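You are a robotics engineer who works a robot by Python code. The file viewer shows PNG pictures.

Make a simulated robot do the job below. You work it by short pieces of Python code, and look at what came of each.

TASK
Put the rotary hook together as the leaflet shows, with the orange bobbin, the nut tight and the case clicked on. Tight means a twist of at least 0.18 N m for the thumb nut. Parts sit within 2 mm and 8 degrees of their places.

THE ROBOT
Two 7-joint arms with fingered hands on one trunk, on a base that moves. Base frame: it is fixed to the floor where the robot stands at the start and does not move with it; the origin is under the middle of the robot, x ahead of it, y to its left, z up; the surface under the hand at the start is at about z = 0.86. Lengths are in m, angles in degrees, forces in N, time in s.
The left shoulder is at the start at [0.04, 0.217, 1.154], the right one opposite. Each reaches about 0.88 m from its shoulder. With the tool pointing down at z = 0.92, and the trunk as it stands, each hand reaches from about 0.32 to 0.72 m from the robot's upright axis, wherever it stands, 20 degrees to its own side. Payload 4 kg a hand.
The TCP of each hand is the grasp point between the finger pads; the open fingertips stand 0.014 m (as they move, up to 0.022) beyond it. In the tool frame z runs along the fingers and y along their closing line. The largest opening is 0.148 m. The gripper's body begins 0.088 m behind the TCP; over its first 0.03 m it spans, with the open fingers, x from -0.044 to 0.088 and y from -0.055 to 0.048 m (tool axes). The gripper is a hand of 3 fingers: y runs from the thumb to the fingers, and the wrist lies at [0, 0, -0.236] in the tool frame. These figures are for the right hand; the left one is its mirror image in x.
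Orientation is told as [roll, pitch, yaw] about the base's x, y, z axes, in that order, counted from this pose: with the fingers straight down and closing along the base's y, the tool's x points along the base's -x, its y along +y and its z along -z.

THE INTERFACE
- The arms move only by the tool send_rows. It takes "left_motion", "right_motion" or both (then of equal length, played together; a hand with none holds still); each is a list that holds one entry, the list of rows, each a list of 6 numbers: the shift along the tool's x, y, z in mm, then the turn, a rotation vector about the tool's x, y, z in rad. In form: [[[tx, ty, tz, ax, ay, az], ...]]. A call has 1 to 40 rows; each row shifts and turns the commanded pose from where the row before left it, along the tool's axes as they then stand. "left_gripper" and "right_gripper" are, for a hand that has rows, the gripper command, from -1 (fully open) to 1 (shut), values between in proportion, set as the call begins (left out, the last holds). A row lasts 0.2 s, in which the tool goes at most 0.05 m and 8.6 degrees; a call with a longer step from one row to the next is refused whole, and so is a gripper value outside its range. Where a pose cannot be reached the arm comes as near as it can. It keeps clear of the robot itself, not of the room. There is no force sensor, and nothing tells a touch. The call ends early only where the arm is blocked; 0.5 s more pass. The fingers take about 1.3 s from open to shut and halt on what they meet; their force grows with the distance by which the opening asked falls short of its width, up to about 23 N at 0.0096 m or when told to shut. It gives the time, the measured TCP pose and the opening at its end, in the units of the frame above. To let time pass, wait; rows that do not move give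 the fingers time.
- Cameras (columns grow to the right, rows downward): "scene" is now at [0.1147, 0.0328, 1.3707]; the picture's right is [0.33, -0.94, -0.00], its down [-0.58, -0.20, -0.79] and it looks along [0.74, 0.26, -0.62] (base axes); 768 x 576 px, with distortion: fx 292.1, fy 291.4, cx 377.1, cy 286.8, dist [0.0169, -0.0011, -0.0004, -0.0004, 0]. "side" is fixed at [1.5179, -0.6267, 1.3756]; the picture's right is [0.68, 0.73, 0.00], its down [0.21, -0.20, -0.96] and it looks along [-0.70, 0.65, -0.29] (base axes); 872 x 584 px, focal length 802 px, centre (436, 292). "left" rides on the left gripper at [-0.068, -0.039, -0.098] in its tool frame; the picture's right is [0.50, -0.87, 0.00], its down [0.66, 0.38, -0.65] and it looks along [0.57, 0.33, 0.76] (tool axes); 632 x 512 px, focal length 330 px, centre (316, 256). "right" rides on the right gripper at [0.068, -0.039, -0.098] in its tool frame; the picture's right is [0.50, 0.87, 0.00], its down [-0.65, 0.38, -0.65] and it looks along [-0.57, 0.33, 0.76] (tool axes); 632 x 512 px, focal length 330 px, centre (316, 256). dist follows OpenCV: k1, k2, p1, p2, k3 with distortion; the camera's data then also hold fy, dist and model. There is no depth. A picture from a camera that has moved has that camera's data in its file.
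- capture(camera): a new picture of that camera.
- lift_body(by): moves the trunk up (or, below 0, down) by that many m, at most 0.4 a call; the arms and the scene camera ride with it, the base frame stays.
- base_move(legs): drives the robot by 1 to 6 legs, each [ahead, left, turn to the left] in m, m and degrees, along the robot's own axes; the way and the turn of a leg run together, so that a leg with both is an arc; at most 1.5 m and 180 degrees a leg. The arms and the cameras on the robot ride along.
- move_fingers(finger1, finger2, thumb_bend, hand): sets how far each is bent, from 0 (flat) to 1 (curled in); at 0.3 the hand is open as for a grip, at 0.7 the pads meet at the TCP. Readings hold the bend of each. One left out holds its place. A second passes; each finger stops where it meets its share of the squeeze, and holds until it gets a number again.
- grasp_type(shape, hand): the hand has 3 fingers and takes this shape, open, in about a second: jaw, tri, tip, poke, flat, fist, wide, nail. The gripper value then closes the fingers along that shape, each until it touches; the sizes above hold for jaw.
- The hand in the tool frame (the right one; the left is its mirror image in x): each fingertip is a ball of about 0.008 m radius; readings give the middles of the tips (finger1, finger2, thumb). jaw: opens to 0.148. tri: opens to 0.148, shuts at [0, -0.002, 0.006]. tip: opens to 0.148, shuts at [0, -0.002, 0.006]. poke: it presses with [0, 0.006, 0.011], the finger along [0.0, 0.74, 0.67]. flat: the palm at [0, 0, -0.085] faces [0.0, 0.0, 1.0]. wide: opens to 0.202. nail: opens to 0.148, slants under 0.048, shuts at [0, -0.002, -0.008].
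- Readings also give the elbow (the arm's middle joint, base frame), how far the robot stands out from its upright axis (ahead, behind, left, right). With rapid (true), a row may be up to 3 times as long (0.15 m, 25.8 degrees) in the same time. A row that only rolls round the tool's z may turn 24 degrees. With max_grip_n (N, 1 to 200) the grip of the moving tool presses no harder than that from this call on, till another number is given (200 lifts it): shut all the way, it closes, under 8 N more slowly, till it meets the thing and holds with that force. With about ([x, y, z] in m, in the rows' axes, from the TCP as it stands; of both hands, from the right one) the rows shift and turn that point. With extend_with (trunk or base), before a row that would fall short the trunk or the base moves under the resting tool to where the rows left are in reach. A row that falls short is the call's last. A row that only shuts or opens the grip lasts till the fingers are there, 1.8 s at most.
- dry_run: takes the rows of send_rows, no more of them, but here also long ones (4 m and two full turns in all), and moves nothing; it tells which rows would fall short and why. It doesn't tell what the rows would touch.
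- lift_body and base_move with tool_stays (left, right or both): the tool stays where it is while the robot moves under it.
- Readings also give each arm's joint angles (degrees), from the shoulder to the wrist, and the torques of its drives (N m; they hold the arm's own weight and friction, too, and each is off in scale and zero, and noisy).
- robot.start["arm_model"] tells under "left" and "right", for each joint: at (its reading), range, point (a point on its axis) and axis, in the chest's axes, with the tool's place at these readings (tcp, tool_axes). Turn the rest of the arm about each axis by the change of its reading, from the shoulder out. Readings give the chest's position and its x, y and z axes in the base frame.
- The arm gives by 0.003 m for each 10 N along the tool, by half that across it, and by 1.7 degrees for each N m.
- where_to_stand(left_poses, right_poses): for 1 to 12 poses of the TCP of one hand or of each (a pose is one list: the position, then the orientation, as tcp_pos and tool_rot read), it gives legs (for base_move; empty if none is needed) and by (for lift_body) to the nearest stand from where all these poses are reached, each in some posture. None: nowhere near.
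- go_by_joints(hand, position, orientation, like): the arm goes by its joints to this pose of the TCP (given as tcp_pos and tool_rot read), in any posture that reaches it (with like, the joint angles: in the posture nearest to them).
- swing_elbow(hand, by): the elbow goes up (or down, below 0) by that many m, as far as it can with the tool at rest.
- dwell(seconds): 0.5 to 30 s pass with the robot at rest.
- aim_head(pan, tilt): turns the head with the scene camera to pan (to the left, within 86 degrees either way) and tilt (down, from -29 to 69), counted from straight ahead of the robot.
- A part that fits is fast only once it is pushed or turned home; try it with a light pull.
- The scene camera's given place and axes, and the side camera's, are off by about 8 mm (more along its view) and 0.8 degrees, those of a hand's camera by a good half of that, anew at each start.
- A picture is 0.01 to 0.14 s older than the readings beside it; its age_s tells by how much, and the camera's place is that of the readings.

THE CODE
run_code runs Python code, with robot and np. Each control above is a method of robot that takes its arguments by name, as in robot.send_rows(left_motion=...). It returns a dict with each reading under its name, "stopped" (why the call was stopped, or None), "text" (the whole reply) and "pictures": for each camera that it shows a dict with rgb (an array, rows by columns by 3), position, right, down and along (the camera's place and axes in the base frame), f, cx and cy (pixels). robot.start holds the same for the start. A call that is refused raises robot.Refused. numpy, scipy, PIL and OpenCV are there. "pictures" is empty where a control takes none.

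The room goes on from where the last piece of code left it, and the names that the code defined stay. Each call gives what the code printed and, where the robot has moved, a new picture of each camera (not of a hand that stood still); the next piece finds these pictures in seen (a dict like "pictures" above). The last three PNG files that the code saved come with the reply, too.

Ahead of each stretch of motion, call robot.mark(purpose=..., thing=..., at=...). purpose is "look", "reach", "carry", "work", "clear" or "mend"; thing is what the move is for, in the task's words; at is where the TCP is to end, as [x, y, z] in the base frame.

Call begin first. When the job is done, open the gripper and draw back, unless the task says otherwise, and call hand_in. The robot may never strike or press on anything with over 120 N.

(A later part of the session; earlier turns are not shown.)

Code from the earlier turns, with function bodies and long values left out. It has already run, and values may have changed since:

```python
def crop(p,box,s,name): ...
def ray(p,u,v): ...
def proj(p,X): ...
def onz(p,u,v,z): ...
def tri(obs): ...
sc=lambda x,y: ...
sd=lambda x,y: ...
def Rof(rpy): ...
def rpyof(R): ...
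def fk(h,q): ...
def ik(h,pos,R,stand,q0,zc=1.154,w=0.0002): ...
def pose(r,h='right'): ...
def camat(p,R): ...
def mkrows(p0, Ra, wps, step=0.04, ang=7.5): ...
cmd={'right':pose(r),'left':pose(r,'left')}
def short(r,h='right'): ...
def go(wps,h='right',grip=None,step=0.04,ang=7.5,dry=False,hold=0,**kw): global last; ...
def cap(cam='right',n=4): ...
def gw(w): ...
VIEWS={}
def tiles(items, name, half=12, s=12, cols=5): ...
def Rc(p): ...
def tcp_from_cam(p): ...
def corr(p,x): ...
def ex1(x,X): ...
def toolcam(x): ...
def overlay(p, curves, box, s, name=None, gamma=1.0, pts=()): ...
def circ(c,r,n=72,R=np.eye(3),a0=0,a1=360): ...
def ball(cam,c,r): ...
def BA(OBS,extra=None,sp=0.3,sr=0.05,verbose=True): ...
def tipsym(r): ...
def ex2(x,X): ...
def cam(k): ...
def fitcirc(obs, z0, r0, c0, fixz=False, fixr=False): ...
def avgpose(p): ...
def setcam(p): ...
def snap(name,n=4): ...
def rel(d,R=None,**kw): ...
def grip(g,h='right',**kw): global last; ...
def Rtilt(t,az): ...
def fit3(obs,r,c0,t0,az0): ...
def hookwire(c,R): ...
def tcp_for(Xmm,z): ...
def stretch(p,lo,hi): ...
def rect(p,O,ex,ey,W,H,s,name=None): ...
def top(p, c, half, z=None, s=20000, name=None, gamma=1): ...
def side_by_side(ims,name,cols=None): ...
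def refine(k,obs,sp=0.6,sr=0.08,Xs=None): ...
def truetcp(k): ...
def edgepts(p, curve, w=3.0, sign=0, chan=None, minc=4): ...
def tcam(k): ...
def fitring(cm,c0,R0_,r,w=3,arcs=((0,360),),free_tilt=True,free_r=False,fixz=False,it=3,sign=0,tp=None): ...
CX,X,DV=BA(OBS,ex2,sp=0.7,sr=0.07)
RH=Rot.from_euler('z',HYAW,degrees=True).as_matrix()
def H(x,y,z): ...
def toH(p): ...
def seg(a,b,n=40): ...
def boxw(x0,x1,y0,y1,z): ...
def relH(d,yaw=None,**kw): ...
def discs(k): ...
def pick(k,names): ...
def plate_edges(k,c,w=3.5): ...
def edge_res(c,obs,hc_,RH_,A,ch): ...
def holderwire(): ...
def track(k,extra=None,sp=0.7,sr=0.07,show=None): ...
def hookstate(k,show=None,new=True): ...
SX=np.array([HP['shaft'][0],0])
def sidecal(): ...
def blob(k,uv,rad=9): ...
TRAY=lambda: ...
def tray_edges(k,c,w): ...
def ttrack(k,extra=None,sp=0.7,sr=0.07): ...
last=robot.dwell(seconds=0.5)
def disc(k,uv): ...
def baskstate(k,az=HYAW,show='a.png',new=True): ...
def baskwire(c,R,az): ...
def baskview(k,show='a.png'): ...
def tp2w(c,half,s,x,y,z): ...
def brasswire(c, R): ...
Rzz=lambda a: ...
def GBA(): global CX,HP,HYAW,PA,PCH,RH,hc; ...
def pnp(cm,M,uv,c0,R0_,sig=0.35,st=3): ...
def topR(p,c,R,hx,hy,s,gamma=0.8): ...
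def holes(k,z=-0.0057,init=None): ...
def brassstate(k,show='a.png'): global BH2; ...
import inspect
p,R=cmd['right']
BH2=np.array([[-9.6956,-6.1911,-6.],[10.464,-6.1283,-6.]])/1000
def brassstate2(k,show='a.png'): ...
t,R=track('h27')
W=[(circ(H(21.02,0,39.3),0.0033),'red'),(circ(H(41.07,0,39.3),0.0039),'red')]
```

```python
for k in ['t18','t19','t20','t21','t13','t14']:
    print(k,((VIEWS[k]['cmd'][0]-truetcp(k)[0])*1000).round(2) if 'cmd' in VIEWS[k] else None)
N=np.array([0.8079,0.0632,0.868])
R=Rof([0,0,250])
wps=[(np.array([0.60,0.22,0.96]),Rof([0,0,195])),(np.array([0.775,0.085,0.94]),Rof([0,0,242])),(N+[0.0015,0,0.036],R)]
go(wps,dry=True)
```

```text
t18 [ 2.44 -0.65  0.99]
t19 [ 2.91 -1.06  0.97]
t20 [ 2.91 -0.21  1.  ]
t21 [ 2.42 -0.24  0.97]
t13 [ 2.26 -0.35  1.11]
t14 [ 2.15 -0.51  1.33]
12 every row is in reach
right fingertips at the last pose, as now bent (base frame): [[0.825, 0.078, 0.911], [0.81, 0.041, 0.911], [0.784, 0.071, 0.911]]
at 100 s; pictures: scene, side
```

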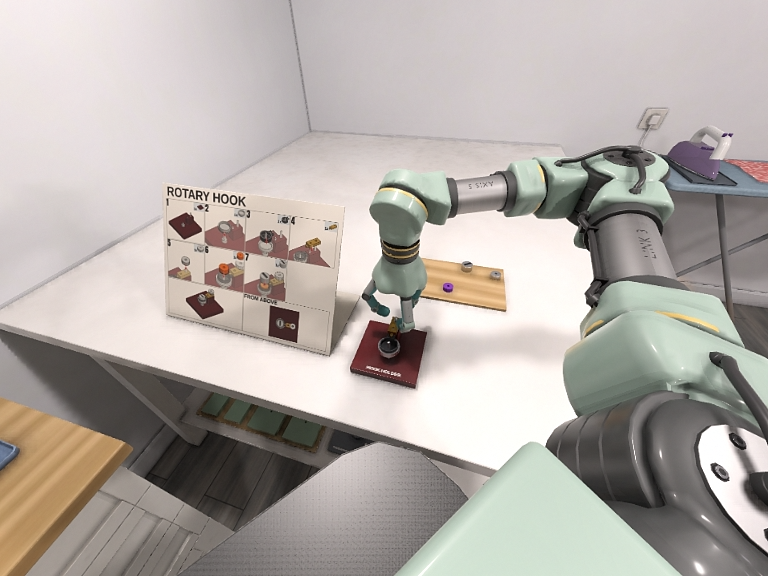

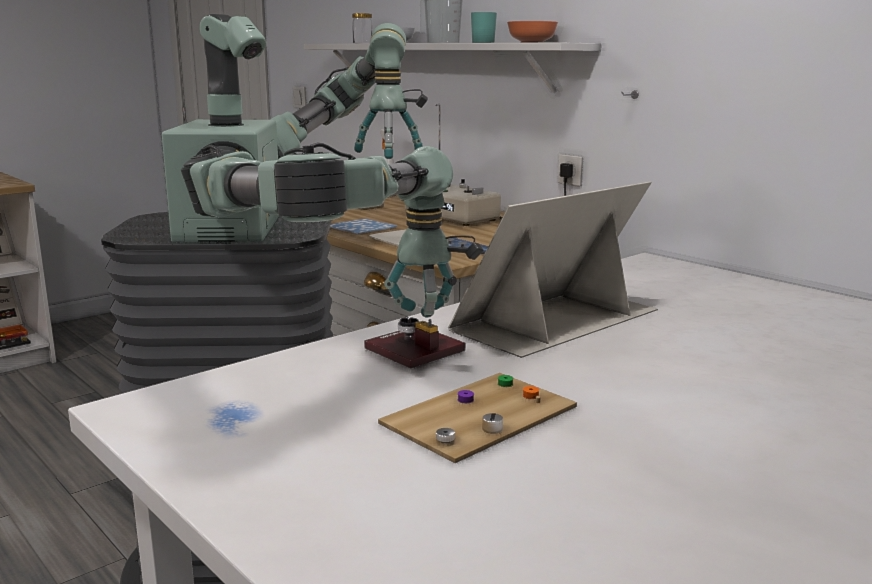

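```python
robot.mark(purpose='reach',thing='thumb nut',at=[float(x) for x in N])
wps[-1]=(N+[0.0025,-0.0004,0.030],R,0.03)
r=go(wps,grip=gw(0.036))
snap('t22',4); t,Rt=ttrack('t22')
overlay(cam('t22'),[(circ(np.r_[N[:2],0.879],0.013),'red'),(circ(np.r_[N[:2],0.879],0.00325),'red')],(250,130,390,270),7,'a.png',0.8)
```

```text
t 104.0 stopped None tcp [0.8072, 0.0634, 0.895] [0.0, -0.2, -110.2] w 0.0346 bend [0.65, 0.65, 0.53]
  cmd [0.8104 0.0628 0.898 ] [   0.    0. -110.] q [109.9, 77.0, -121.0, 70.2, -111.3, 96.7, -147.6] tau [9.51, -8.43, 4.12, -1.2, 0.06, -0.08, 0.19]
  tips [[0.0214, 0.0134, -0.0075], [-0.0226, 0.0132, -0.0076], [-0.0003, -0.0266, -0.0083]] chest [0.0538, 0.1542, 1.1536]
t22 est [0.8072 0.064  0.8958] [  -0.04   -0.23 -110.18]
t22 dv [ 0.24  0.29 -0.26 -0.   -0.    0.01] n [20, 15, 20] 0 cost 0.9 tcp [807.45  63.96 896.22] rpy [  -0.03   -0.23 -110.19] cmd-tcp [ 2.95 -1.16  1.78]
at 104 s; pictures: scene, right, side, a.png
```

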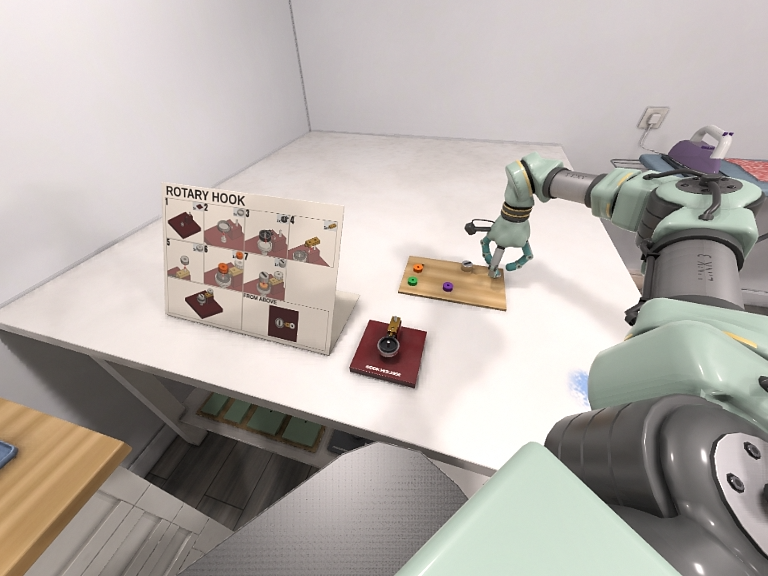

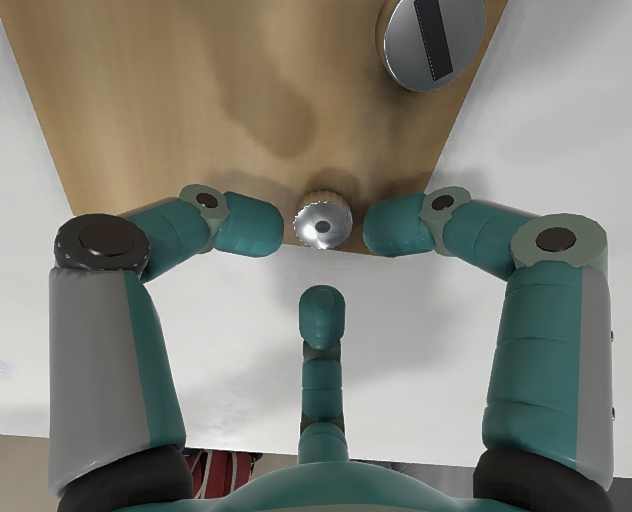

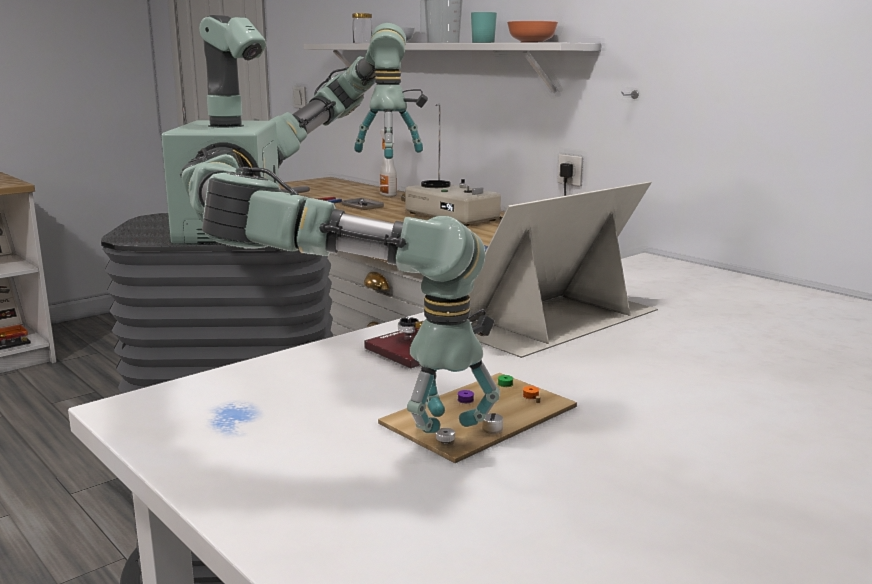

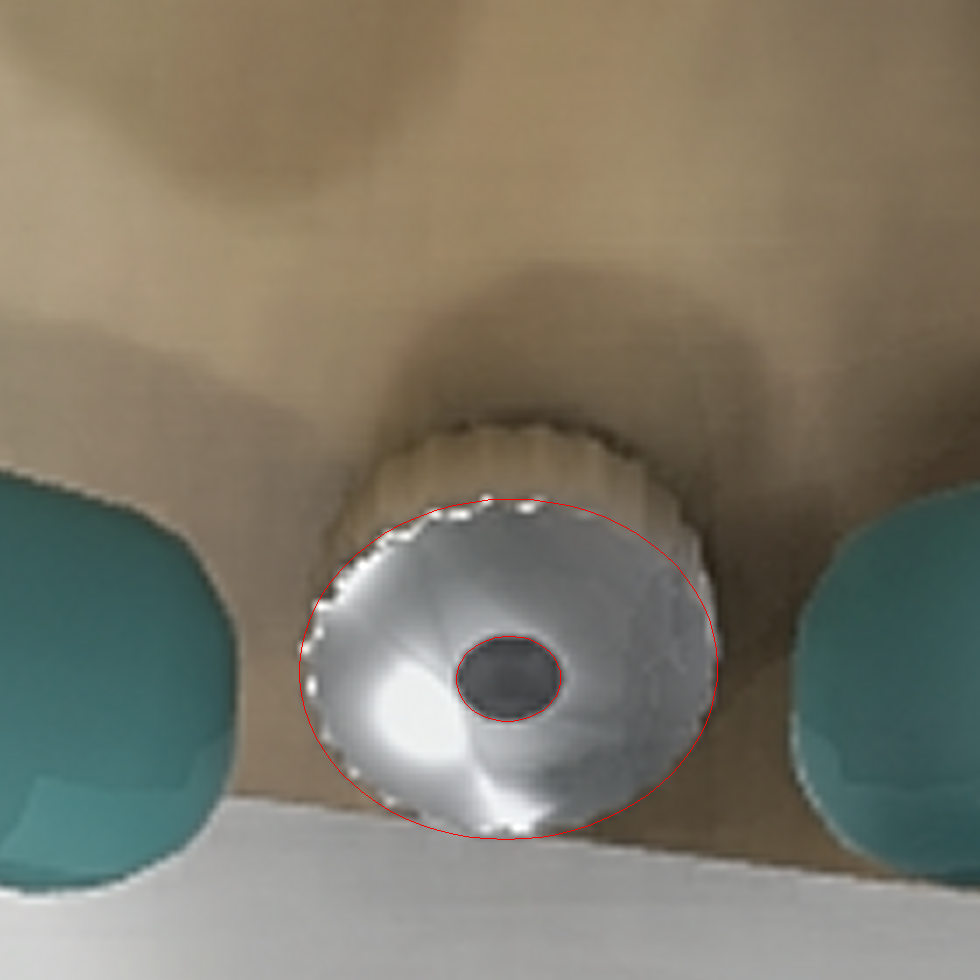

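```python
r=rel([0.0003,-0.0006,-0.0275],step=0.01)
snap('t23',4); t,Rt=ttrack('t23')
c,_,rr,pts=fitring(cam('t23'),np.r_[N[:2],0.879],np.eye(3),0.00325,w=2,free_tilt=False,free_r=True,fixz=True)
print('nut top in tool',(Rt.T@(c-t)*1000).round(2))
overlay(cam('t23'),[(circ(np.r_[N[:2],0.879],0.013),'red'),(circ(np.r_[N[:2],0.879],0.00325),'red')],(230,170,410,350),5.5,'a.png',0.8)
p=cap('side',4); crop(p['rgb'],(395,385,515,465),8,'b.png') if False else None
from PIL import Image
Image.fromarray(np.clip(p['rgb'],0,255).astype(np.uint8)).crop((395,385,515,465)).resize((960,640),Image.BICUBIC).save('b.png')
```

```text
t 105.1 stopped None tcp [0.8077, 0.0621, 0.8688] [0.1, -0.1, -110.1] w 0.0346 bend [0.65, 0.65, 0.53]
  cmd [0.8107 0.0622 0.8705] [   0.    0. -110.] q [104.9, 76.5, -120.4, 69.1, -108.1, 91.3, -146.0] tau [8.47, -6.15, 4.17, -1.38, 0.21, -0.24, 0.12]
  tips [[0.0214, 0.0134, -0.0075], [-0.0226, 0.0132, -0.0076], [-0.0003, -0.0266, -0.0083]] chest [0.054, 0.1543, 1.1536]
t23 est [0.8081 0.0629 0.8693] [   0.05   -0.18 -110.09]
t23 dv [ 0.41 -0.44  0.08  0.02 -0.    0.03] n [21, 36, 5] 0 cost 2.5 tcp [808.48  63.29 868.93] rpy [   0.06   -0.15 -110.11] cmd-tcp [ 2.22 -1.09  1.57]
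ring c [807.78  63.17 879.  ] tilt [ 0. -0.] r 3.34 n 91 mad 0.043000000000000003
nut top in tool [ -0.37  -0.6  -10.07]
at 105 s; pictures: scene, right, side, a.png, b.png
```

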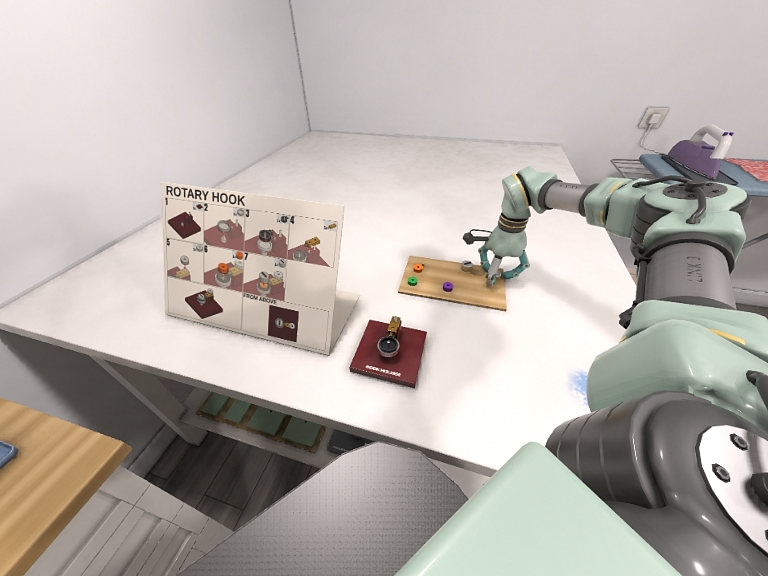

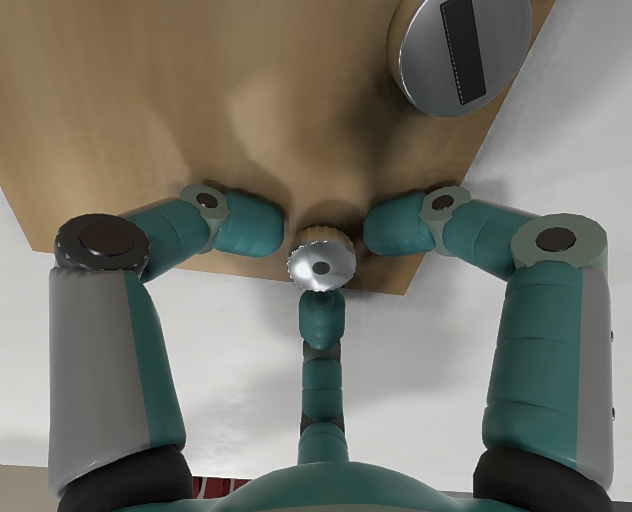

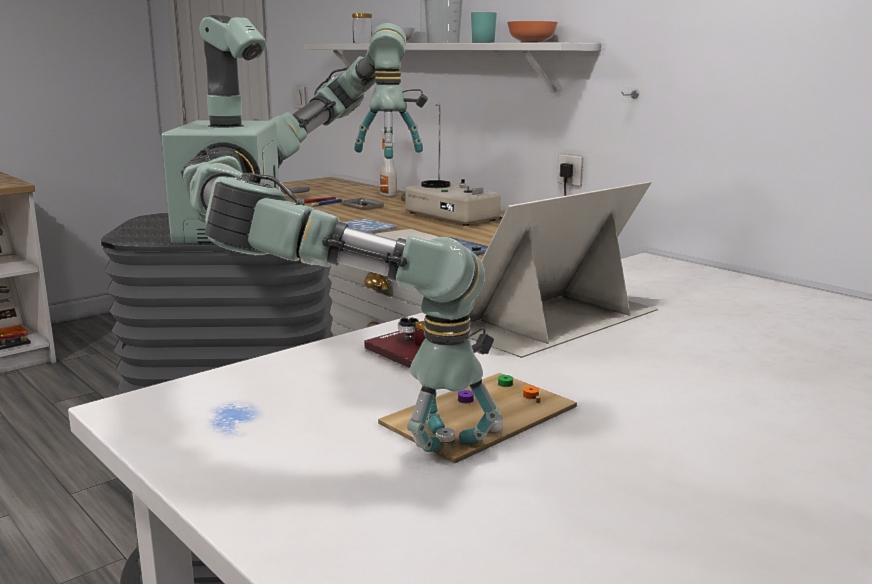

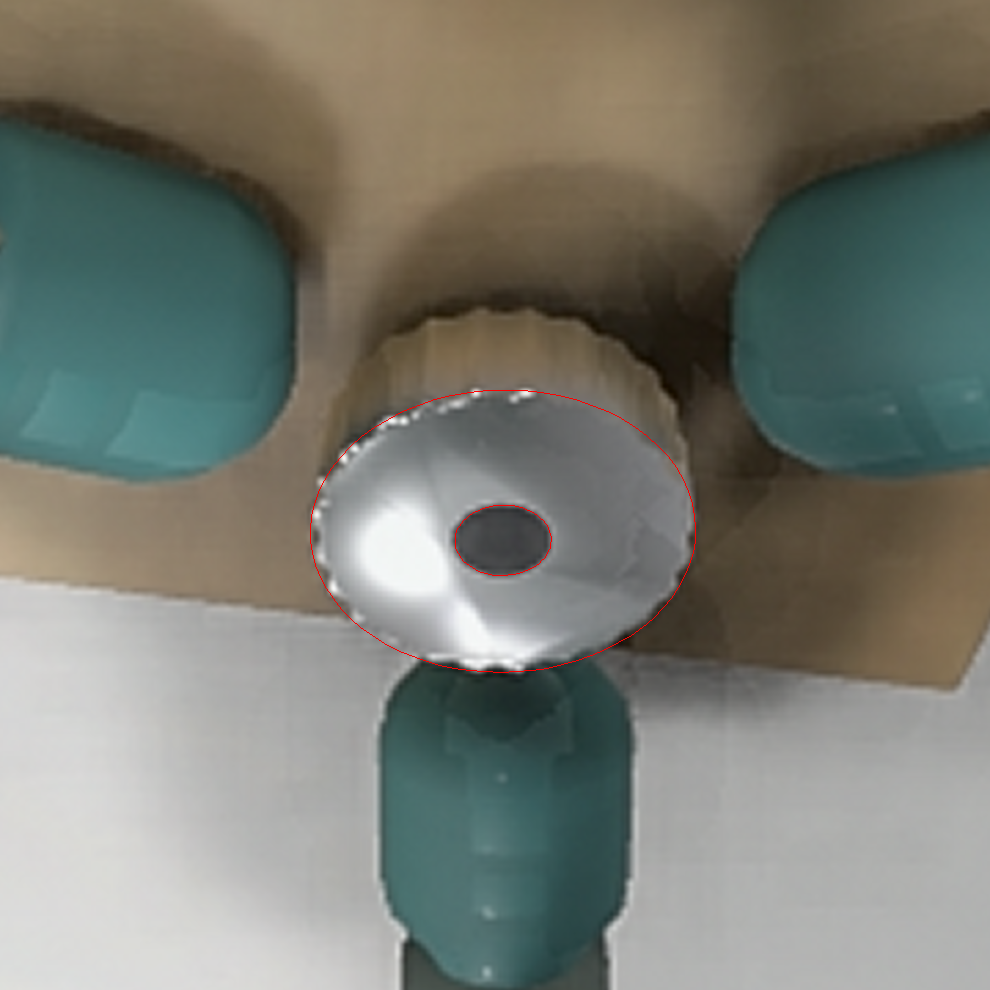

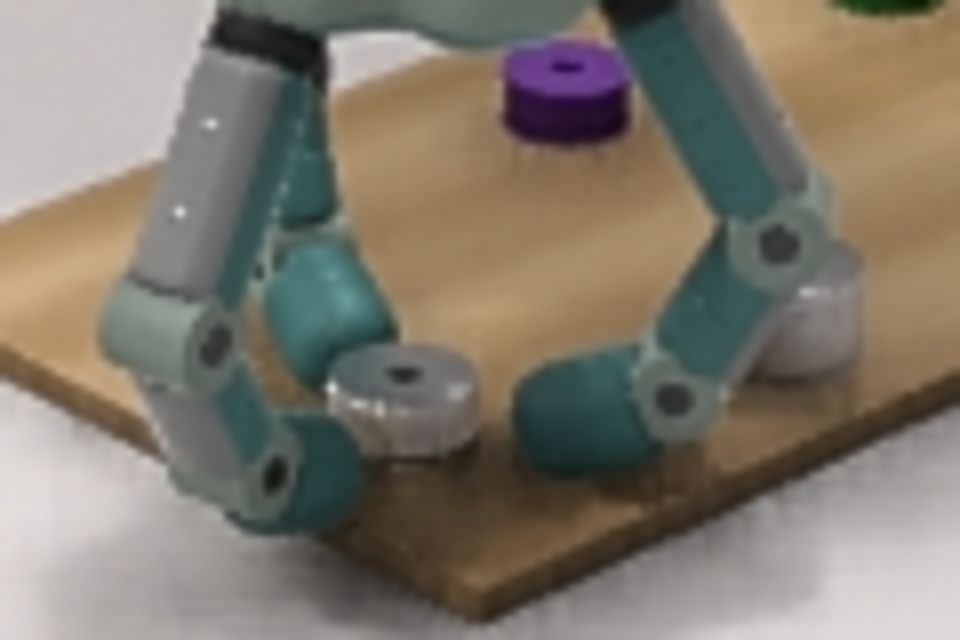

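```python
r=rel([0,0,-0.0006],grip=gw(0.018),max_grip_n=8,hold=4)
snap('t24',3); t,Rt=ttrack('t24')
def nutintool(k,z=-0.0105,c0=None):
    tc=tcam(k)
    c0=np.array([-0.0004,-0.0005,z]) if c0 is None else c0
    c,_,rr,pts=fitring(tc,c0,np.eye(3),0.00334,w=4,free_tilt=False,free_r=True,fixz=True)
    return c,rr
c,rr=nutintool('t24')
overlay(tcam('t24'),[(circ(c,0.013),'red'),(circ(c,rr),'red')],(230,170,410,350),5.5,'a.png',0.8)
```

```text
t 106.8 stopped None tcp [0.8096, 0.0625, 0.8692] [0.1, -0.1, -110.1] w 0.0223 bend [0.7, 0.7, 0.57]
  cmd [0.8107 0.0622 0.8699] [   0.   -0. -110.] q [104.8, 76.6, -120.4, 69.3, -108.1, 91.1, -145.9] tau [9.55, -6.41, 3.69, -1.15, 0.14, -0.17, 0.12]
  tips [[0.0157, 0.0089, -0.0076], [-0.0166, 0.0086, -0.0083], [0.0002, -0.0192, -0.0089]] chest [0.0539, 0.1542, 1.1536]
t24 est [0.8092 0.063  0.8684] [   0.03   -0.15 -110.14]
t24 dv [-1.1  -0.35  0.3   0.02 -0.03  0.01] n [20, 39, 5] 0 cost 2.5 tcp [808.03  62.92 867.92] rpy [   0.01   -0.14 -110.16] cmd-tcp [ 2.67 -0.72  1.98]
ring c [ -1.15   0.57 -10.5 ] tilt [ 0. -0.] r 3.36 n 91 mad 0.04000000000000001
at 107 s; pictures: scene, right, side, a.png
```

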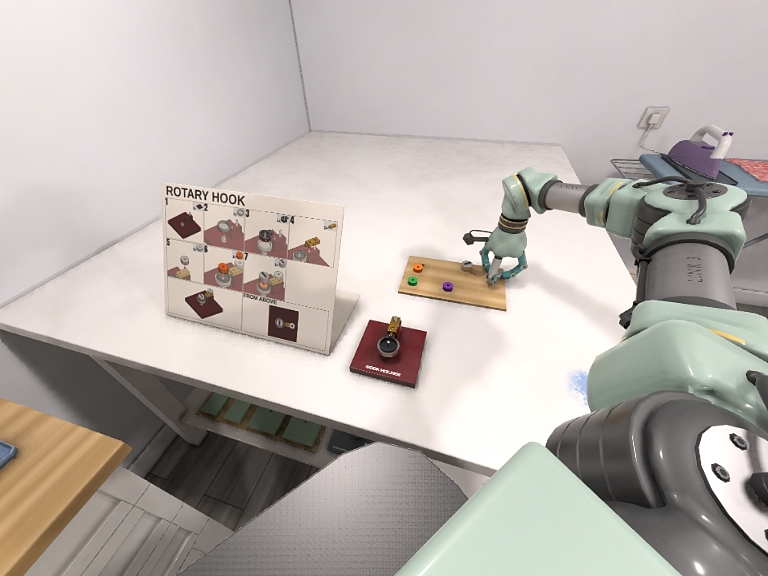

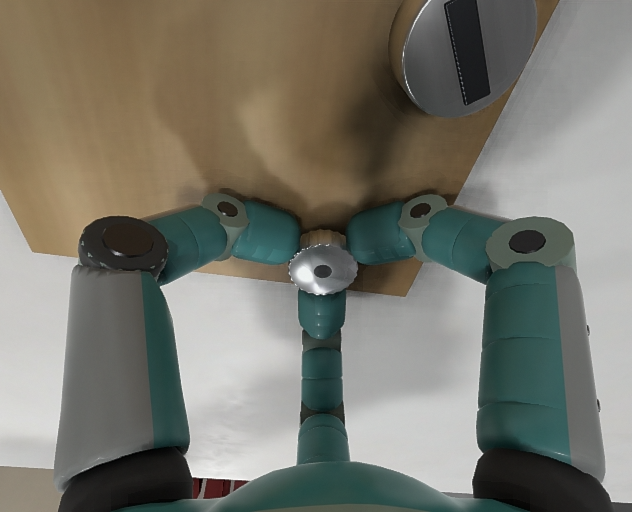

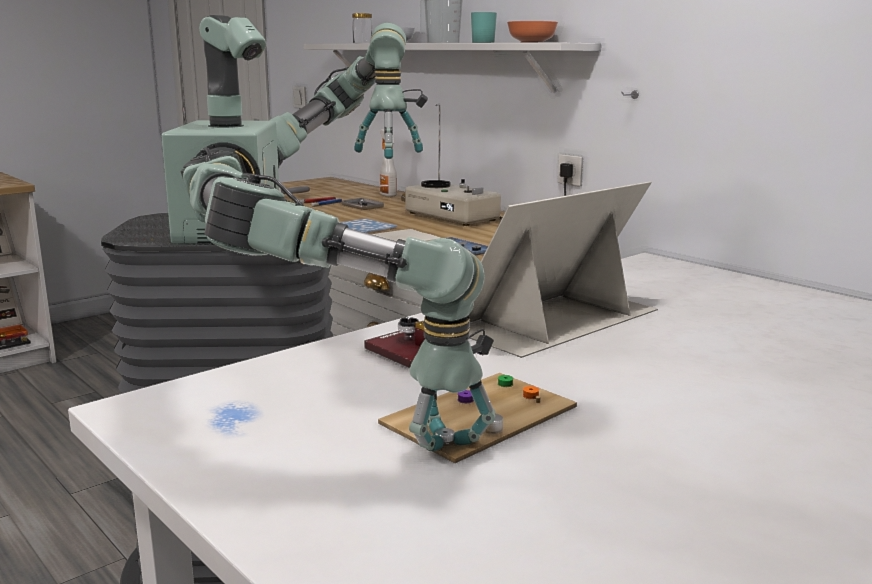

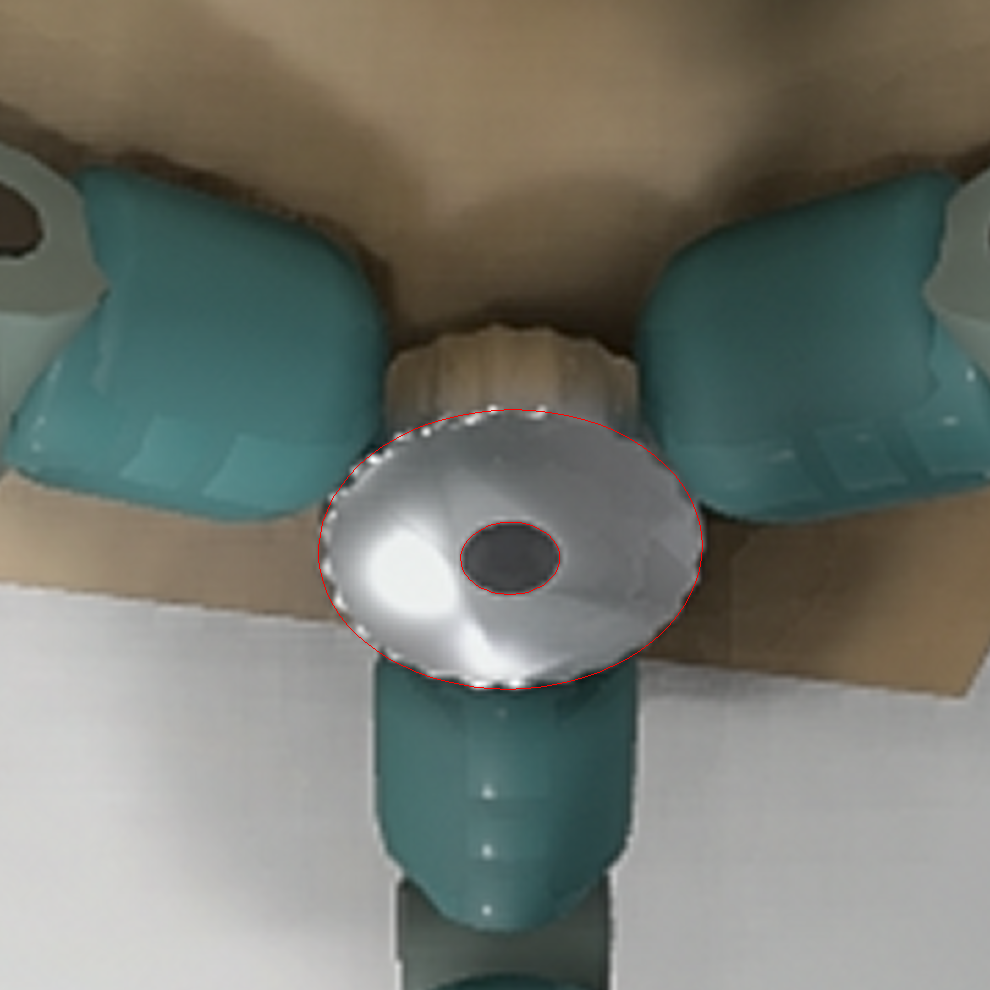

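```python
robot.mark(purpose='carry',thing='thumb nut',at=[float(x) for x in H(41.07,0,52)])
r=rel([0,0,0.012],step=0.006)
snap('t25',3); t,Rt=ttrack('t25')
c,rr=nutintool('t25',-0.0111)
overlay(tcam('t25'),[(circ(c,0.013),'red'),(circ(c,rr),'red')],(230,170,410,350),5.5,'a.png',0.8)
p=cap('side',4)
Image.fromarray(np.clip(p['rgb'],0,255).astype(np.uint8)).crop((395,385,515,465)).resize((960,640),Image.BICUBIC).save('b.png')
```

```text
t 107.7 stopped None tcp [0.8081, 0.0623, 0.8793] [0.1, -0.1, -110.1] w 0.0223 bend [0.7, 0.7, 0.57]
  cmd [0.8107 0.0622 0.8819] [   0.   -0. -110.] q [106.7, 76.9, -120.3, 69.6, -109.6, 93.5, -146.7] tau [9.32, -7.39, 4.09, -1.33, 0.14, -0.06, 0.12]
  tips [[0.0157, 0.0089, -0.0076], [-0.0166, 0.0086, -0.0083], [0.0002, -0.0192, -0.0089]] chest [0.0538, 0.1542, 1.1536]
t25 est [0.808  0.0624 0.8801] [   0.06   -0.13 -110.08]
t25 dv [ 0.   -0.28  0.29  0.01 -0.01  0.02] n [20, 14, 11] 0 cost 1.2 tcp [807.99  62.47 879.69] rpy [   0.06   -0.12 -110.11] cmd-tcp [ 2.71 -0.27  2.21]
ring c [ -0.63   0.23 -11.1 ] tilt [-0. -0.] r 3.34 n 91 mad 0.038000000000000006
at 108 s; pictures: scene, right, side, a.png, b.png
```

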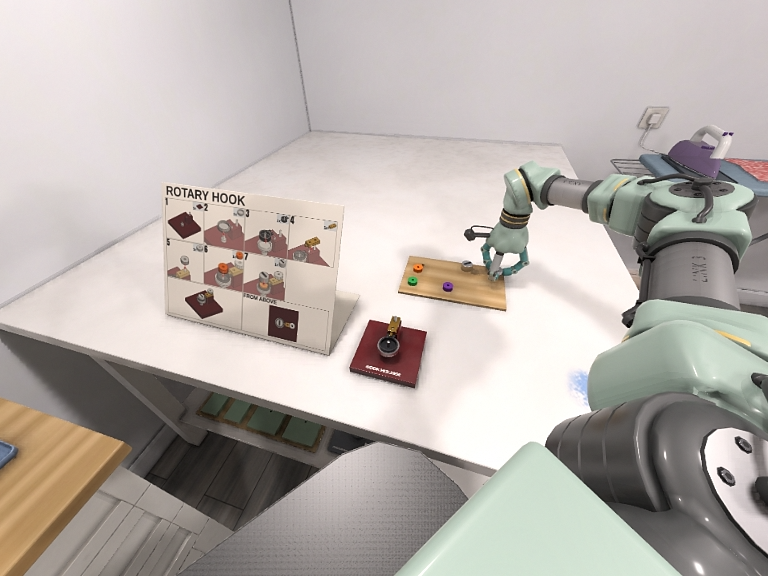

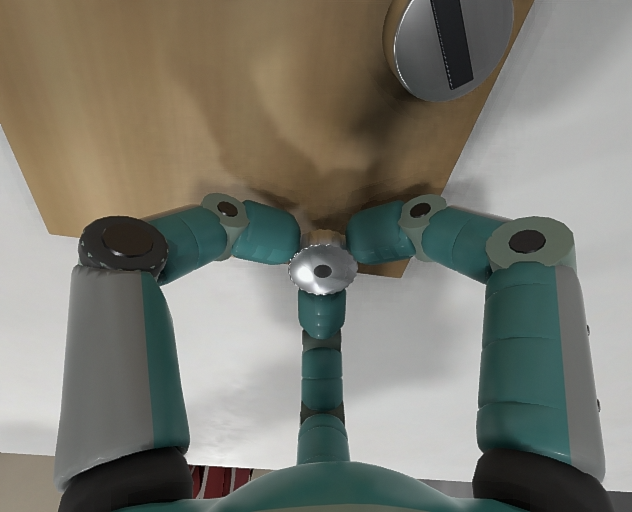

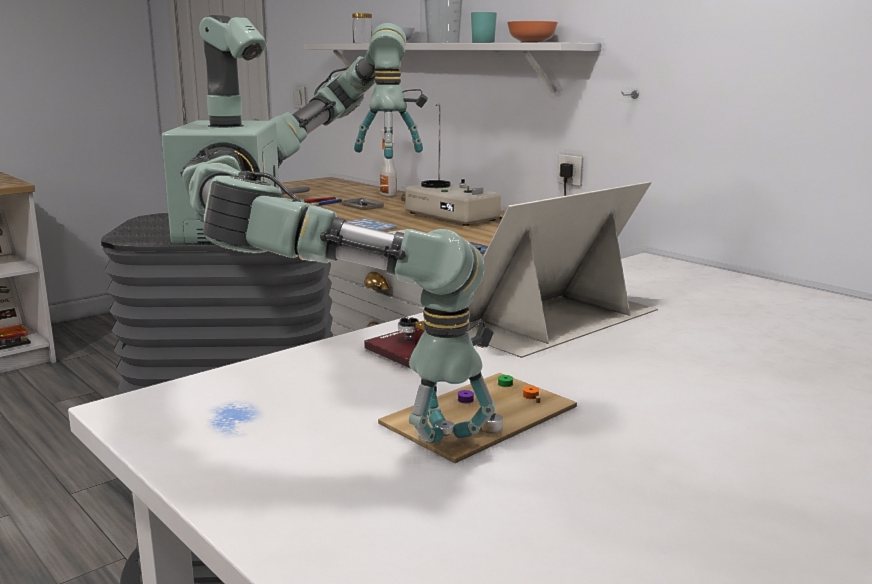

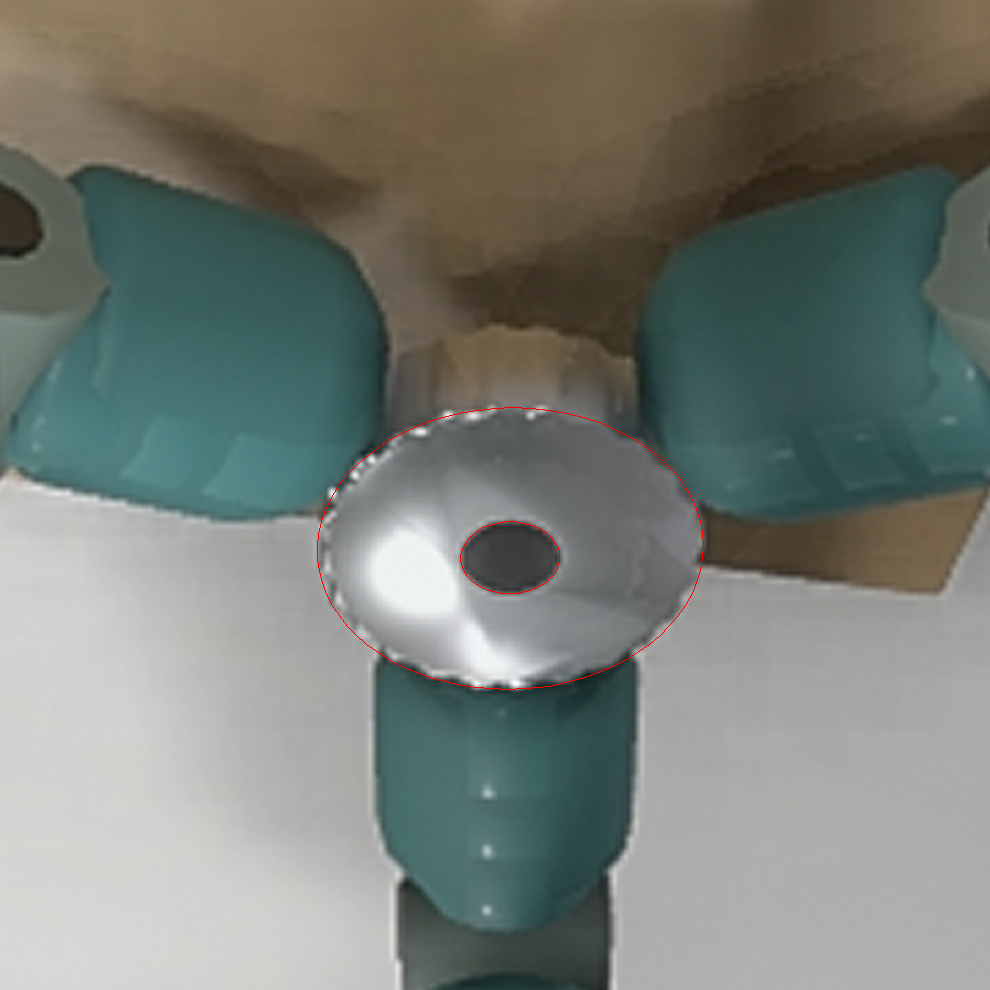

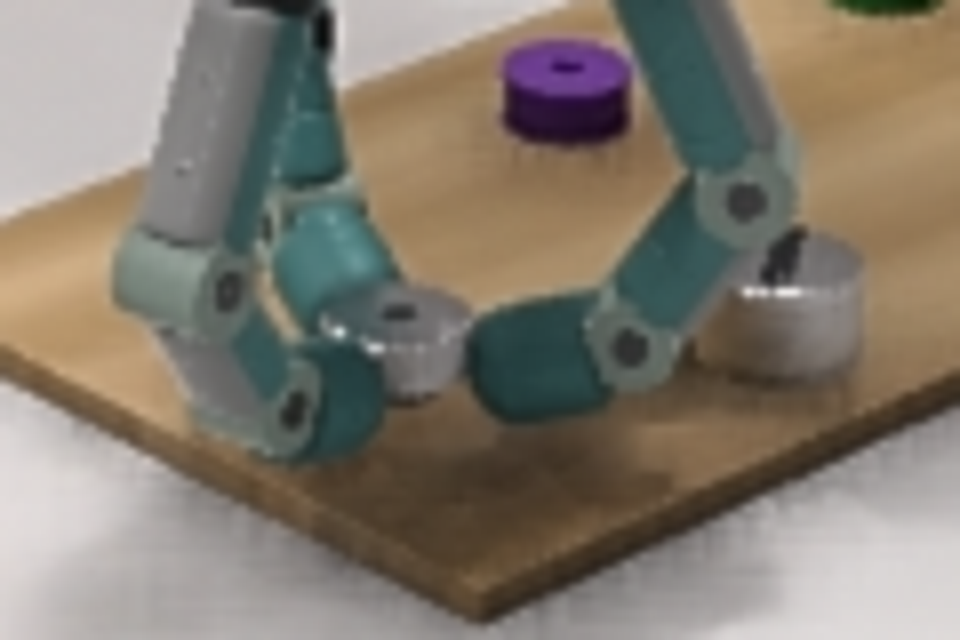

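```python
NT=np.array([-0.63,0.23,-11.1])/1000
for k in VIEWS:
    if k[0]=='h' and 'cmd' in VIEWS[k] and k in DV:
        t,Rt=truetcp(k); print(k,round(rpyof(Rt)[2]),(toH(VIEWS[k]['cmd'][0])-toH(t)).round(2),rpyof(Rt)[:2].round(2))
print(last["right joints allow a turn about the tool's z of"], robot.start['arm_model']['right'][-1] if isinstance(robot.start['arm_model']['right'],list) else robot.start['arm_model']['right'].keys())
R=Rof([0,0,325])
tgt=H(41.07,0,60)-np.r_[(R@NT)[:2],0]+np.array([0.0021,-0.0003,0.001])
wps=[(np.array([0.80,0.068,0.925]),Rof([0,0,255]),0.025),(np.array([0.74,0.115,0.955]),Rof([0,0,270])),(np.array([0.565,0.26,0.96]),Rof([0,0,318])),(tgt,R,0.018)]
go(wps,dry=True)
```

```text
h2 14 [ 2.87 -1.    0.2 ] [-0.33 -0.03]
h3 14 [ 1.81 -0.34  1.16] [0.11 0.13]
h4 14 [ 2.22 -0.08  0.73] [0.1  0.13]
h5 14 [ 2.2   0.11 -0.24] [0.16 0.15]
h6_0 20 [ 2.02 -0.09  0.09] [0.02 0.13]
h6_1 26 [2.31 0.19 0.14] [0.04 0.25]
h6_2 32 [2.46 0.01 0.01] [0.07 0.4 ]
h6_3 38 [2.   0.29 0.12] [-0.    0.45]
h6_4 44 [2.41 0.65 0.44] [0.31 0.15]
h6_5 50 [2.5  0.2  0.12] [0.28 0.36]
h7 50 [ 2.29  0.18 -0.6 ] [0.27 0.38]
h8 146 [2.1  0.43 0.76] [ 0.2  -0.24]
h9 146 [ 1.4  -0.46  0.95] [ 0.16 -0.18]
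h10 146 [ 1.1   0.05 -0.01] [ 0.13 -0.23]
h11 146 [1.32 0.21 0.11] [ 0.17 -0.19]
h12 143 [ 2.14 -0.68  0.3 ] [ 0.26 -0.13]
h13 152 [ 2.64 -0.12  1.07] [0.23 0.08]
h14 152 [2.12 0.13 0.94] [ 0.22 -0.  ]
h15 152 [1.53 0.11 0.77] [0.23 0.07]
h16 152 [ 1.88 -0.25 -1.01] [ 0.13 -0.02]
h17 152 [ 1.91 -0.56 -0.06] [ 0.23 -0.02]
h18 152 [ 1.6  -0.43  0.33] [0.23 0.06]
h19 152 [ 1.69 -0.12  0.3 ] [ 0.22 -0.04]
h20 147 [2.06 0.19 0.42] [ 0.44 -0.05]
h21 150 [ 2.42 -0.24  1.  ] [ 0.24 -0.06]
h22 179 [ 2.12 -0.46  0.94] [ 0.19 -0.11]
h23 179 [1.57 0.21 0.77] [ 0.18 -0.14]
h24 179 [ 2.48 -0.07  0.99] [ 0.2  -0.18]
h25 179 [2.25 0.29 0.47] [ 0.19 -0.2 ]
h26 179 [2.74 0.14 0.13] [ 0.17 -0.16]
h27 179 [ 2.5  -0.37  0.79] [ 0.12 -0.13]
[320.0, -20.0] dict_keys(['at', 'range', 'point', 'axis', 'slides', 'tcp', 'tool_axes'])
14 every row is in reach
right fingertips at the last pose, as now bent (base frame): [[0.539, 0.29, 0.943], [0.565, 0.272, 0.944], [0.536, 0.258, 0.944]]
at 108 s; pictures: scene, side
```

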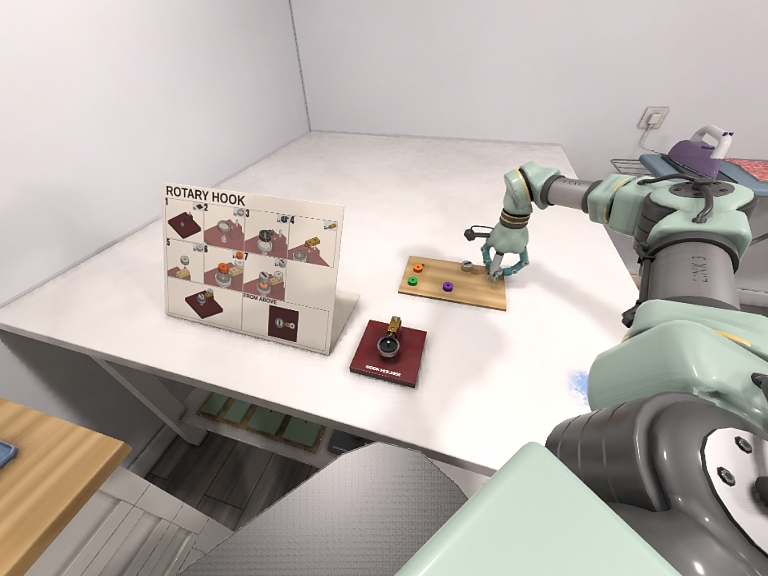

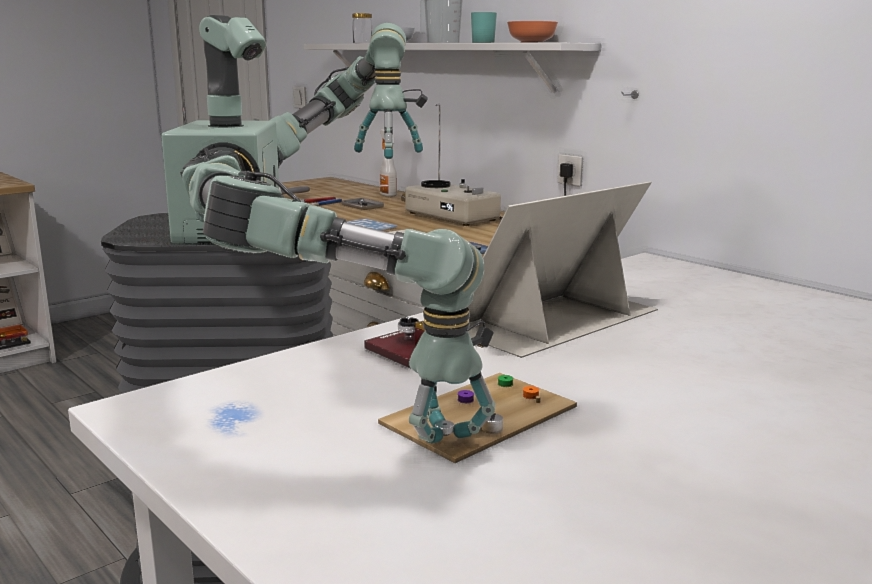

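```python
r=go(wps)
def nutstate(k,show='a.png',z=None):
    global NT
    snap(k,3); t,R=track(k)
    c,_,rr,pts=fitring(tcam(k),NT,np.eye(3),0.00334,w=3,free_tilt=False,free_r=True,fixz=True)
    print('  nut top H',toH(t+R@c).round(2),'bottom H',toH(t+R@(c+[0,0,0.0144])).round(2),'cmdH',toH(cmd['right'][0]).round(2),'turn',last["right joints allow a turn about the tool's z of"])
    W=[(circ(t+R@c,rr),'red'),(circ(t+R@c,0.013),'red')]
    overlay(cam(k),W+holderwire(),(220,150,420,350),5,show,0.7); return c
nutstate('h28')
```

```text
t 111.4 stopped None tcp [0.5464, 0.2751, 0.9342] [0.0, 0.0, -35.1] w 0.0225 bend [0.7, 0.7, 0.57]
  cmd [0.5487 0.2734 0.9369] [  0.   0. -35.] q [112.3, 59.7, -115.5, 120.6, -112.1, 94.9, -155.4] tau [11.04, -4.91, 4.07, -0.58, 0.12, -0.18, 0.15]
  tips [[0.0165, 0.0083, -0.0093], [-0.0181, 0.0081, -0.0091], [0.0006, -0.0184, -0.008]] chest [0.0524, 0.155, 1.1542]
h28 est [0.5458 0.2752 0.9353] [ -0.01  -0.   -35.08]
h28 dv [-0.23  0.31 -0.33 -0.   -0.01  0.  ] n [46, 46] cost 2.5 tcpH [39.58  1.36 59.77] rpy [ -0.01  -0.01 -35.09]
ring c [ -0.79  -0.29 -11.1 ] tilt [-0.  0.] r 3.3 n 91 mad 0.056999999999999995
  nut top H [40.07  0.68 70.87] bottom H [40.07  0.67 56.47] cmdH [42.52 -0.1  61.  ] turn [360.0, -20.0]
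at 111 s; pictures: scene, right, side, a.png
```

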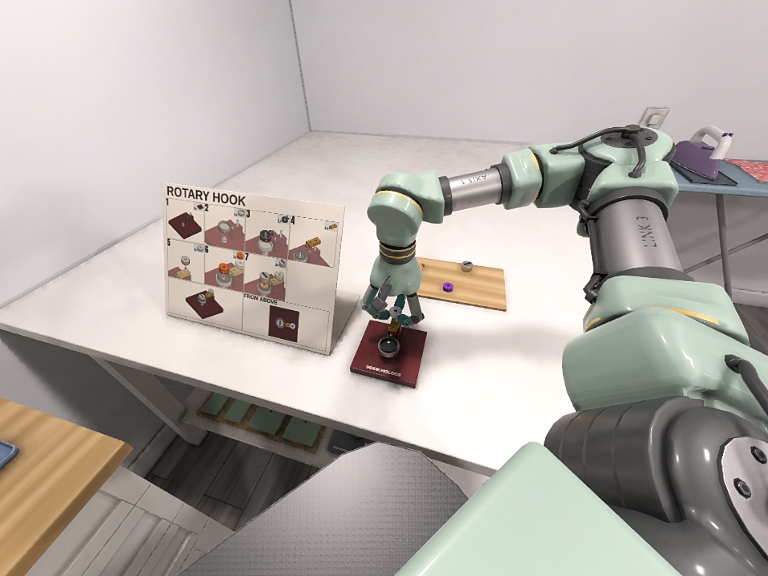

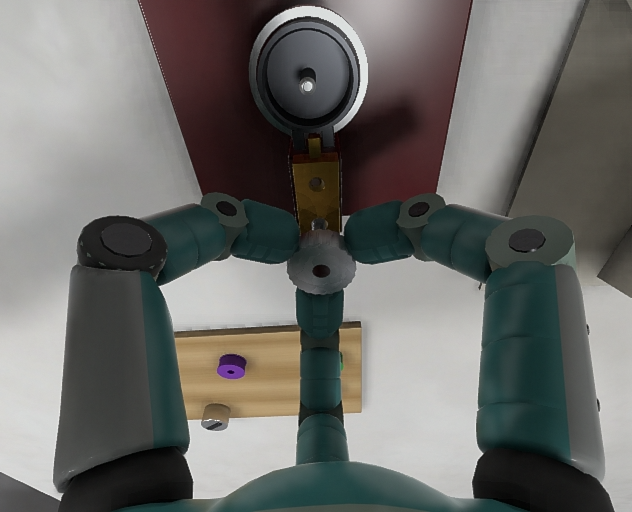

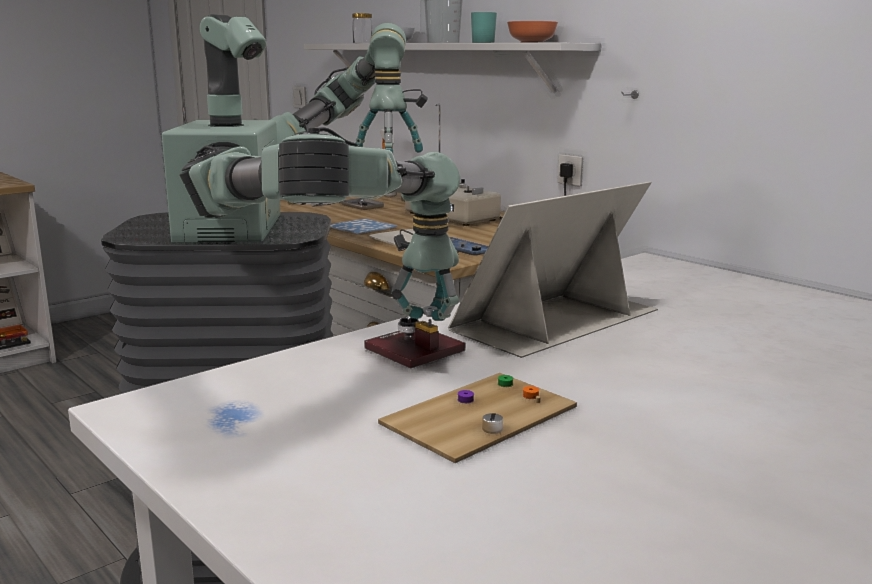

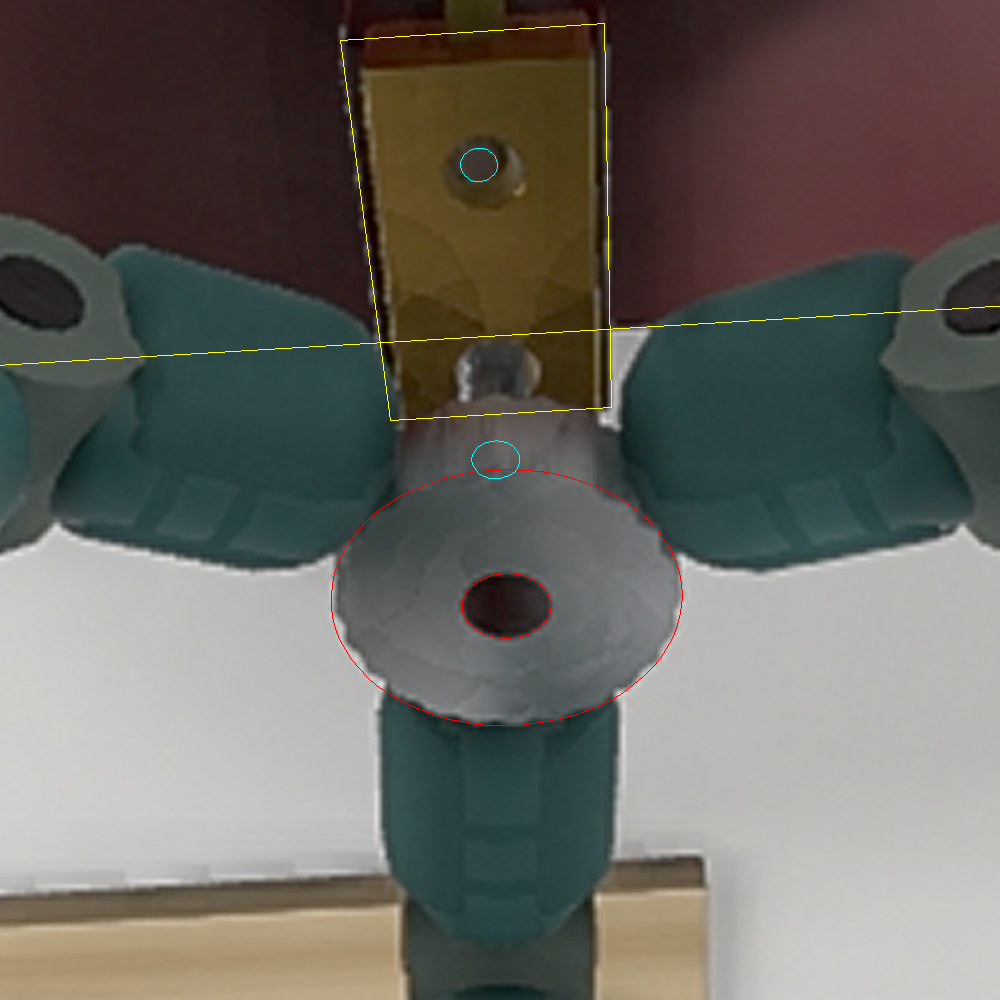

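```python
k='h28'
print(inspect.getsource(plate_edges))
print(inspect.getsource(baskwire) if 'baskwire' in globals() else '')
c,Rr,rr,pts=fitring(tcam(k),np.array([-0.79,-0.29,-11.1])/1000,np.eye(3),0.0128,w=2.5,free_tilt=True,free_r=True,fixz=True)
overlay(tcam(k),[(circ(c,rr,R=Rr),'red')],(270,210,370,310),9,'a.png',0.7,pts)
overlay(cam(k),holderwire()+[(circ(H(SX,0,30),0.02),'red'),(circ(H(SX,0,41.5),0.002),'red'),(circ(H(SX,0,36),0.0165),'red')],(210,0,410,240),4.5,'b.png',0.6)
```

```text
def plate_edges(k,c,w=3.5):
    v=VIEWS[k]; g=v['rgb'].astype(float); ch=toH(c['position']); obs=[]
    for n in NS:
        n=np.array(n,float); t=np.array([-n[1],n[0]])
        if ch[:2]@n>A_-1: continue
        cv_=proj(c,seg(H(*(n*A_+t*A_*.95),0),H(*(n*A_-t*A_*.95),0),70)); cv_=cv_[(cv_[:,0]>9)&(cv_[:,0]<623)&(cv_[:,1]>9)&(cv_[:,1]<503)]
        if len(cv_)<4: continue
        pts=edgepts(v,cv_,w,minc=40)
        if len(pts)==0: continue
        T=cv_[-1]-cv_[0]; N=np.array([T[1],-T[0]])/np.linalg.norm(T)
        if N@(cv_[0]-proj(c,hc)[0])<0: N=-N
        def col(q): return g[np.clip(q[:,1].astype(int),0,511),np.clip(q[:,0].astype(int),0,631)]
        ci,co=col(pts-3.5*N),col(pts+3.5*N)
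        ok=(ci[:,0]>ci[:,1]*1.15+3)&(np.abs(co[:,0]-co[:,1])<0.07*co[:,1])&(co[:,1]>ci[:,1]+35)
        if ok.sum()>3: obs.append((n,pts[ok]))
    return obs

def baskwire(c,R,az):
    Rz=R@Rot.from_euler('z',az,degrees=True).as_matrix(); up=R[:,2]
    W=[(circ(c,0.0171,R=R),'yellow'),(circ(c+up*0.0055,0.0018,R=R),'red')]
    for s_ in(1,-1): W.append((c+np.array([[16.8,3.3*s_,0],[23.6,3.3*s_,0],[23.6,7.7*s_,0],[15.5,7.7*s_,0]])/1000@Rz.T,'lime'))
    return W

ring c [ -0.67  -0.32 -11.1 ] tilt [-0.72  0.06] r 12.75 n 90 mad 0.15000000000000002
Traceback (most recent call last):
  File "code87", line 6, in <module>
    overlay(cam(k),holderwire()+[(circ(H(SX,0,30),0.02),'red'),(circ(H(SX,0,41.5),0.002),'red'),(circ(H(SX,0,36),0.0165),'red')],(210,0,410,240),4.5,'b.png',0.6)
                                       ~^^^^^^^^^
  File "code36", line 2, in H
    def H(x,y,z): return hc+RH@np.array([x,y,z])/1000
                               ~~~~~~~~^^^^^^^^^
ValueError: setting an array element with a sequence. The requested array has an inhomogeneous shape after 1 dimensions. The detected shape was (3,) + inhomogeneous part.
at 111 s; pictures: a.png
```

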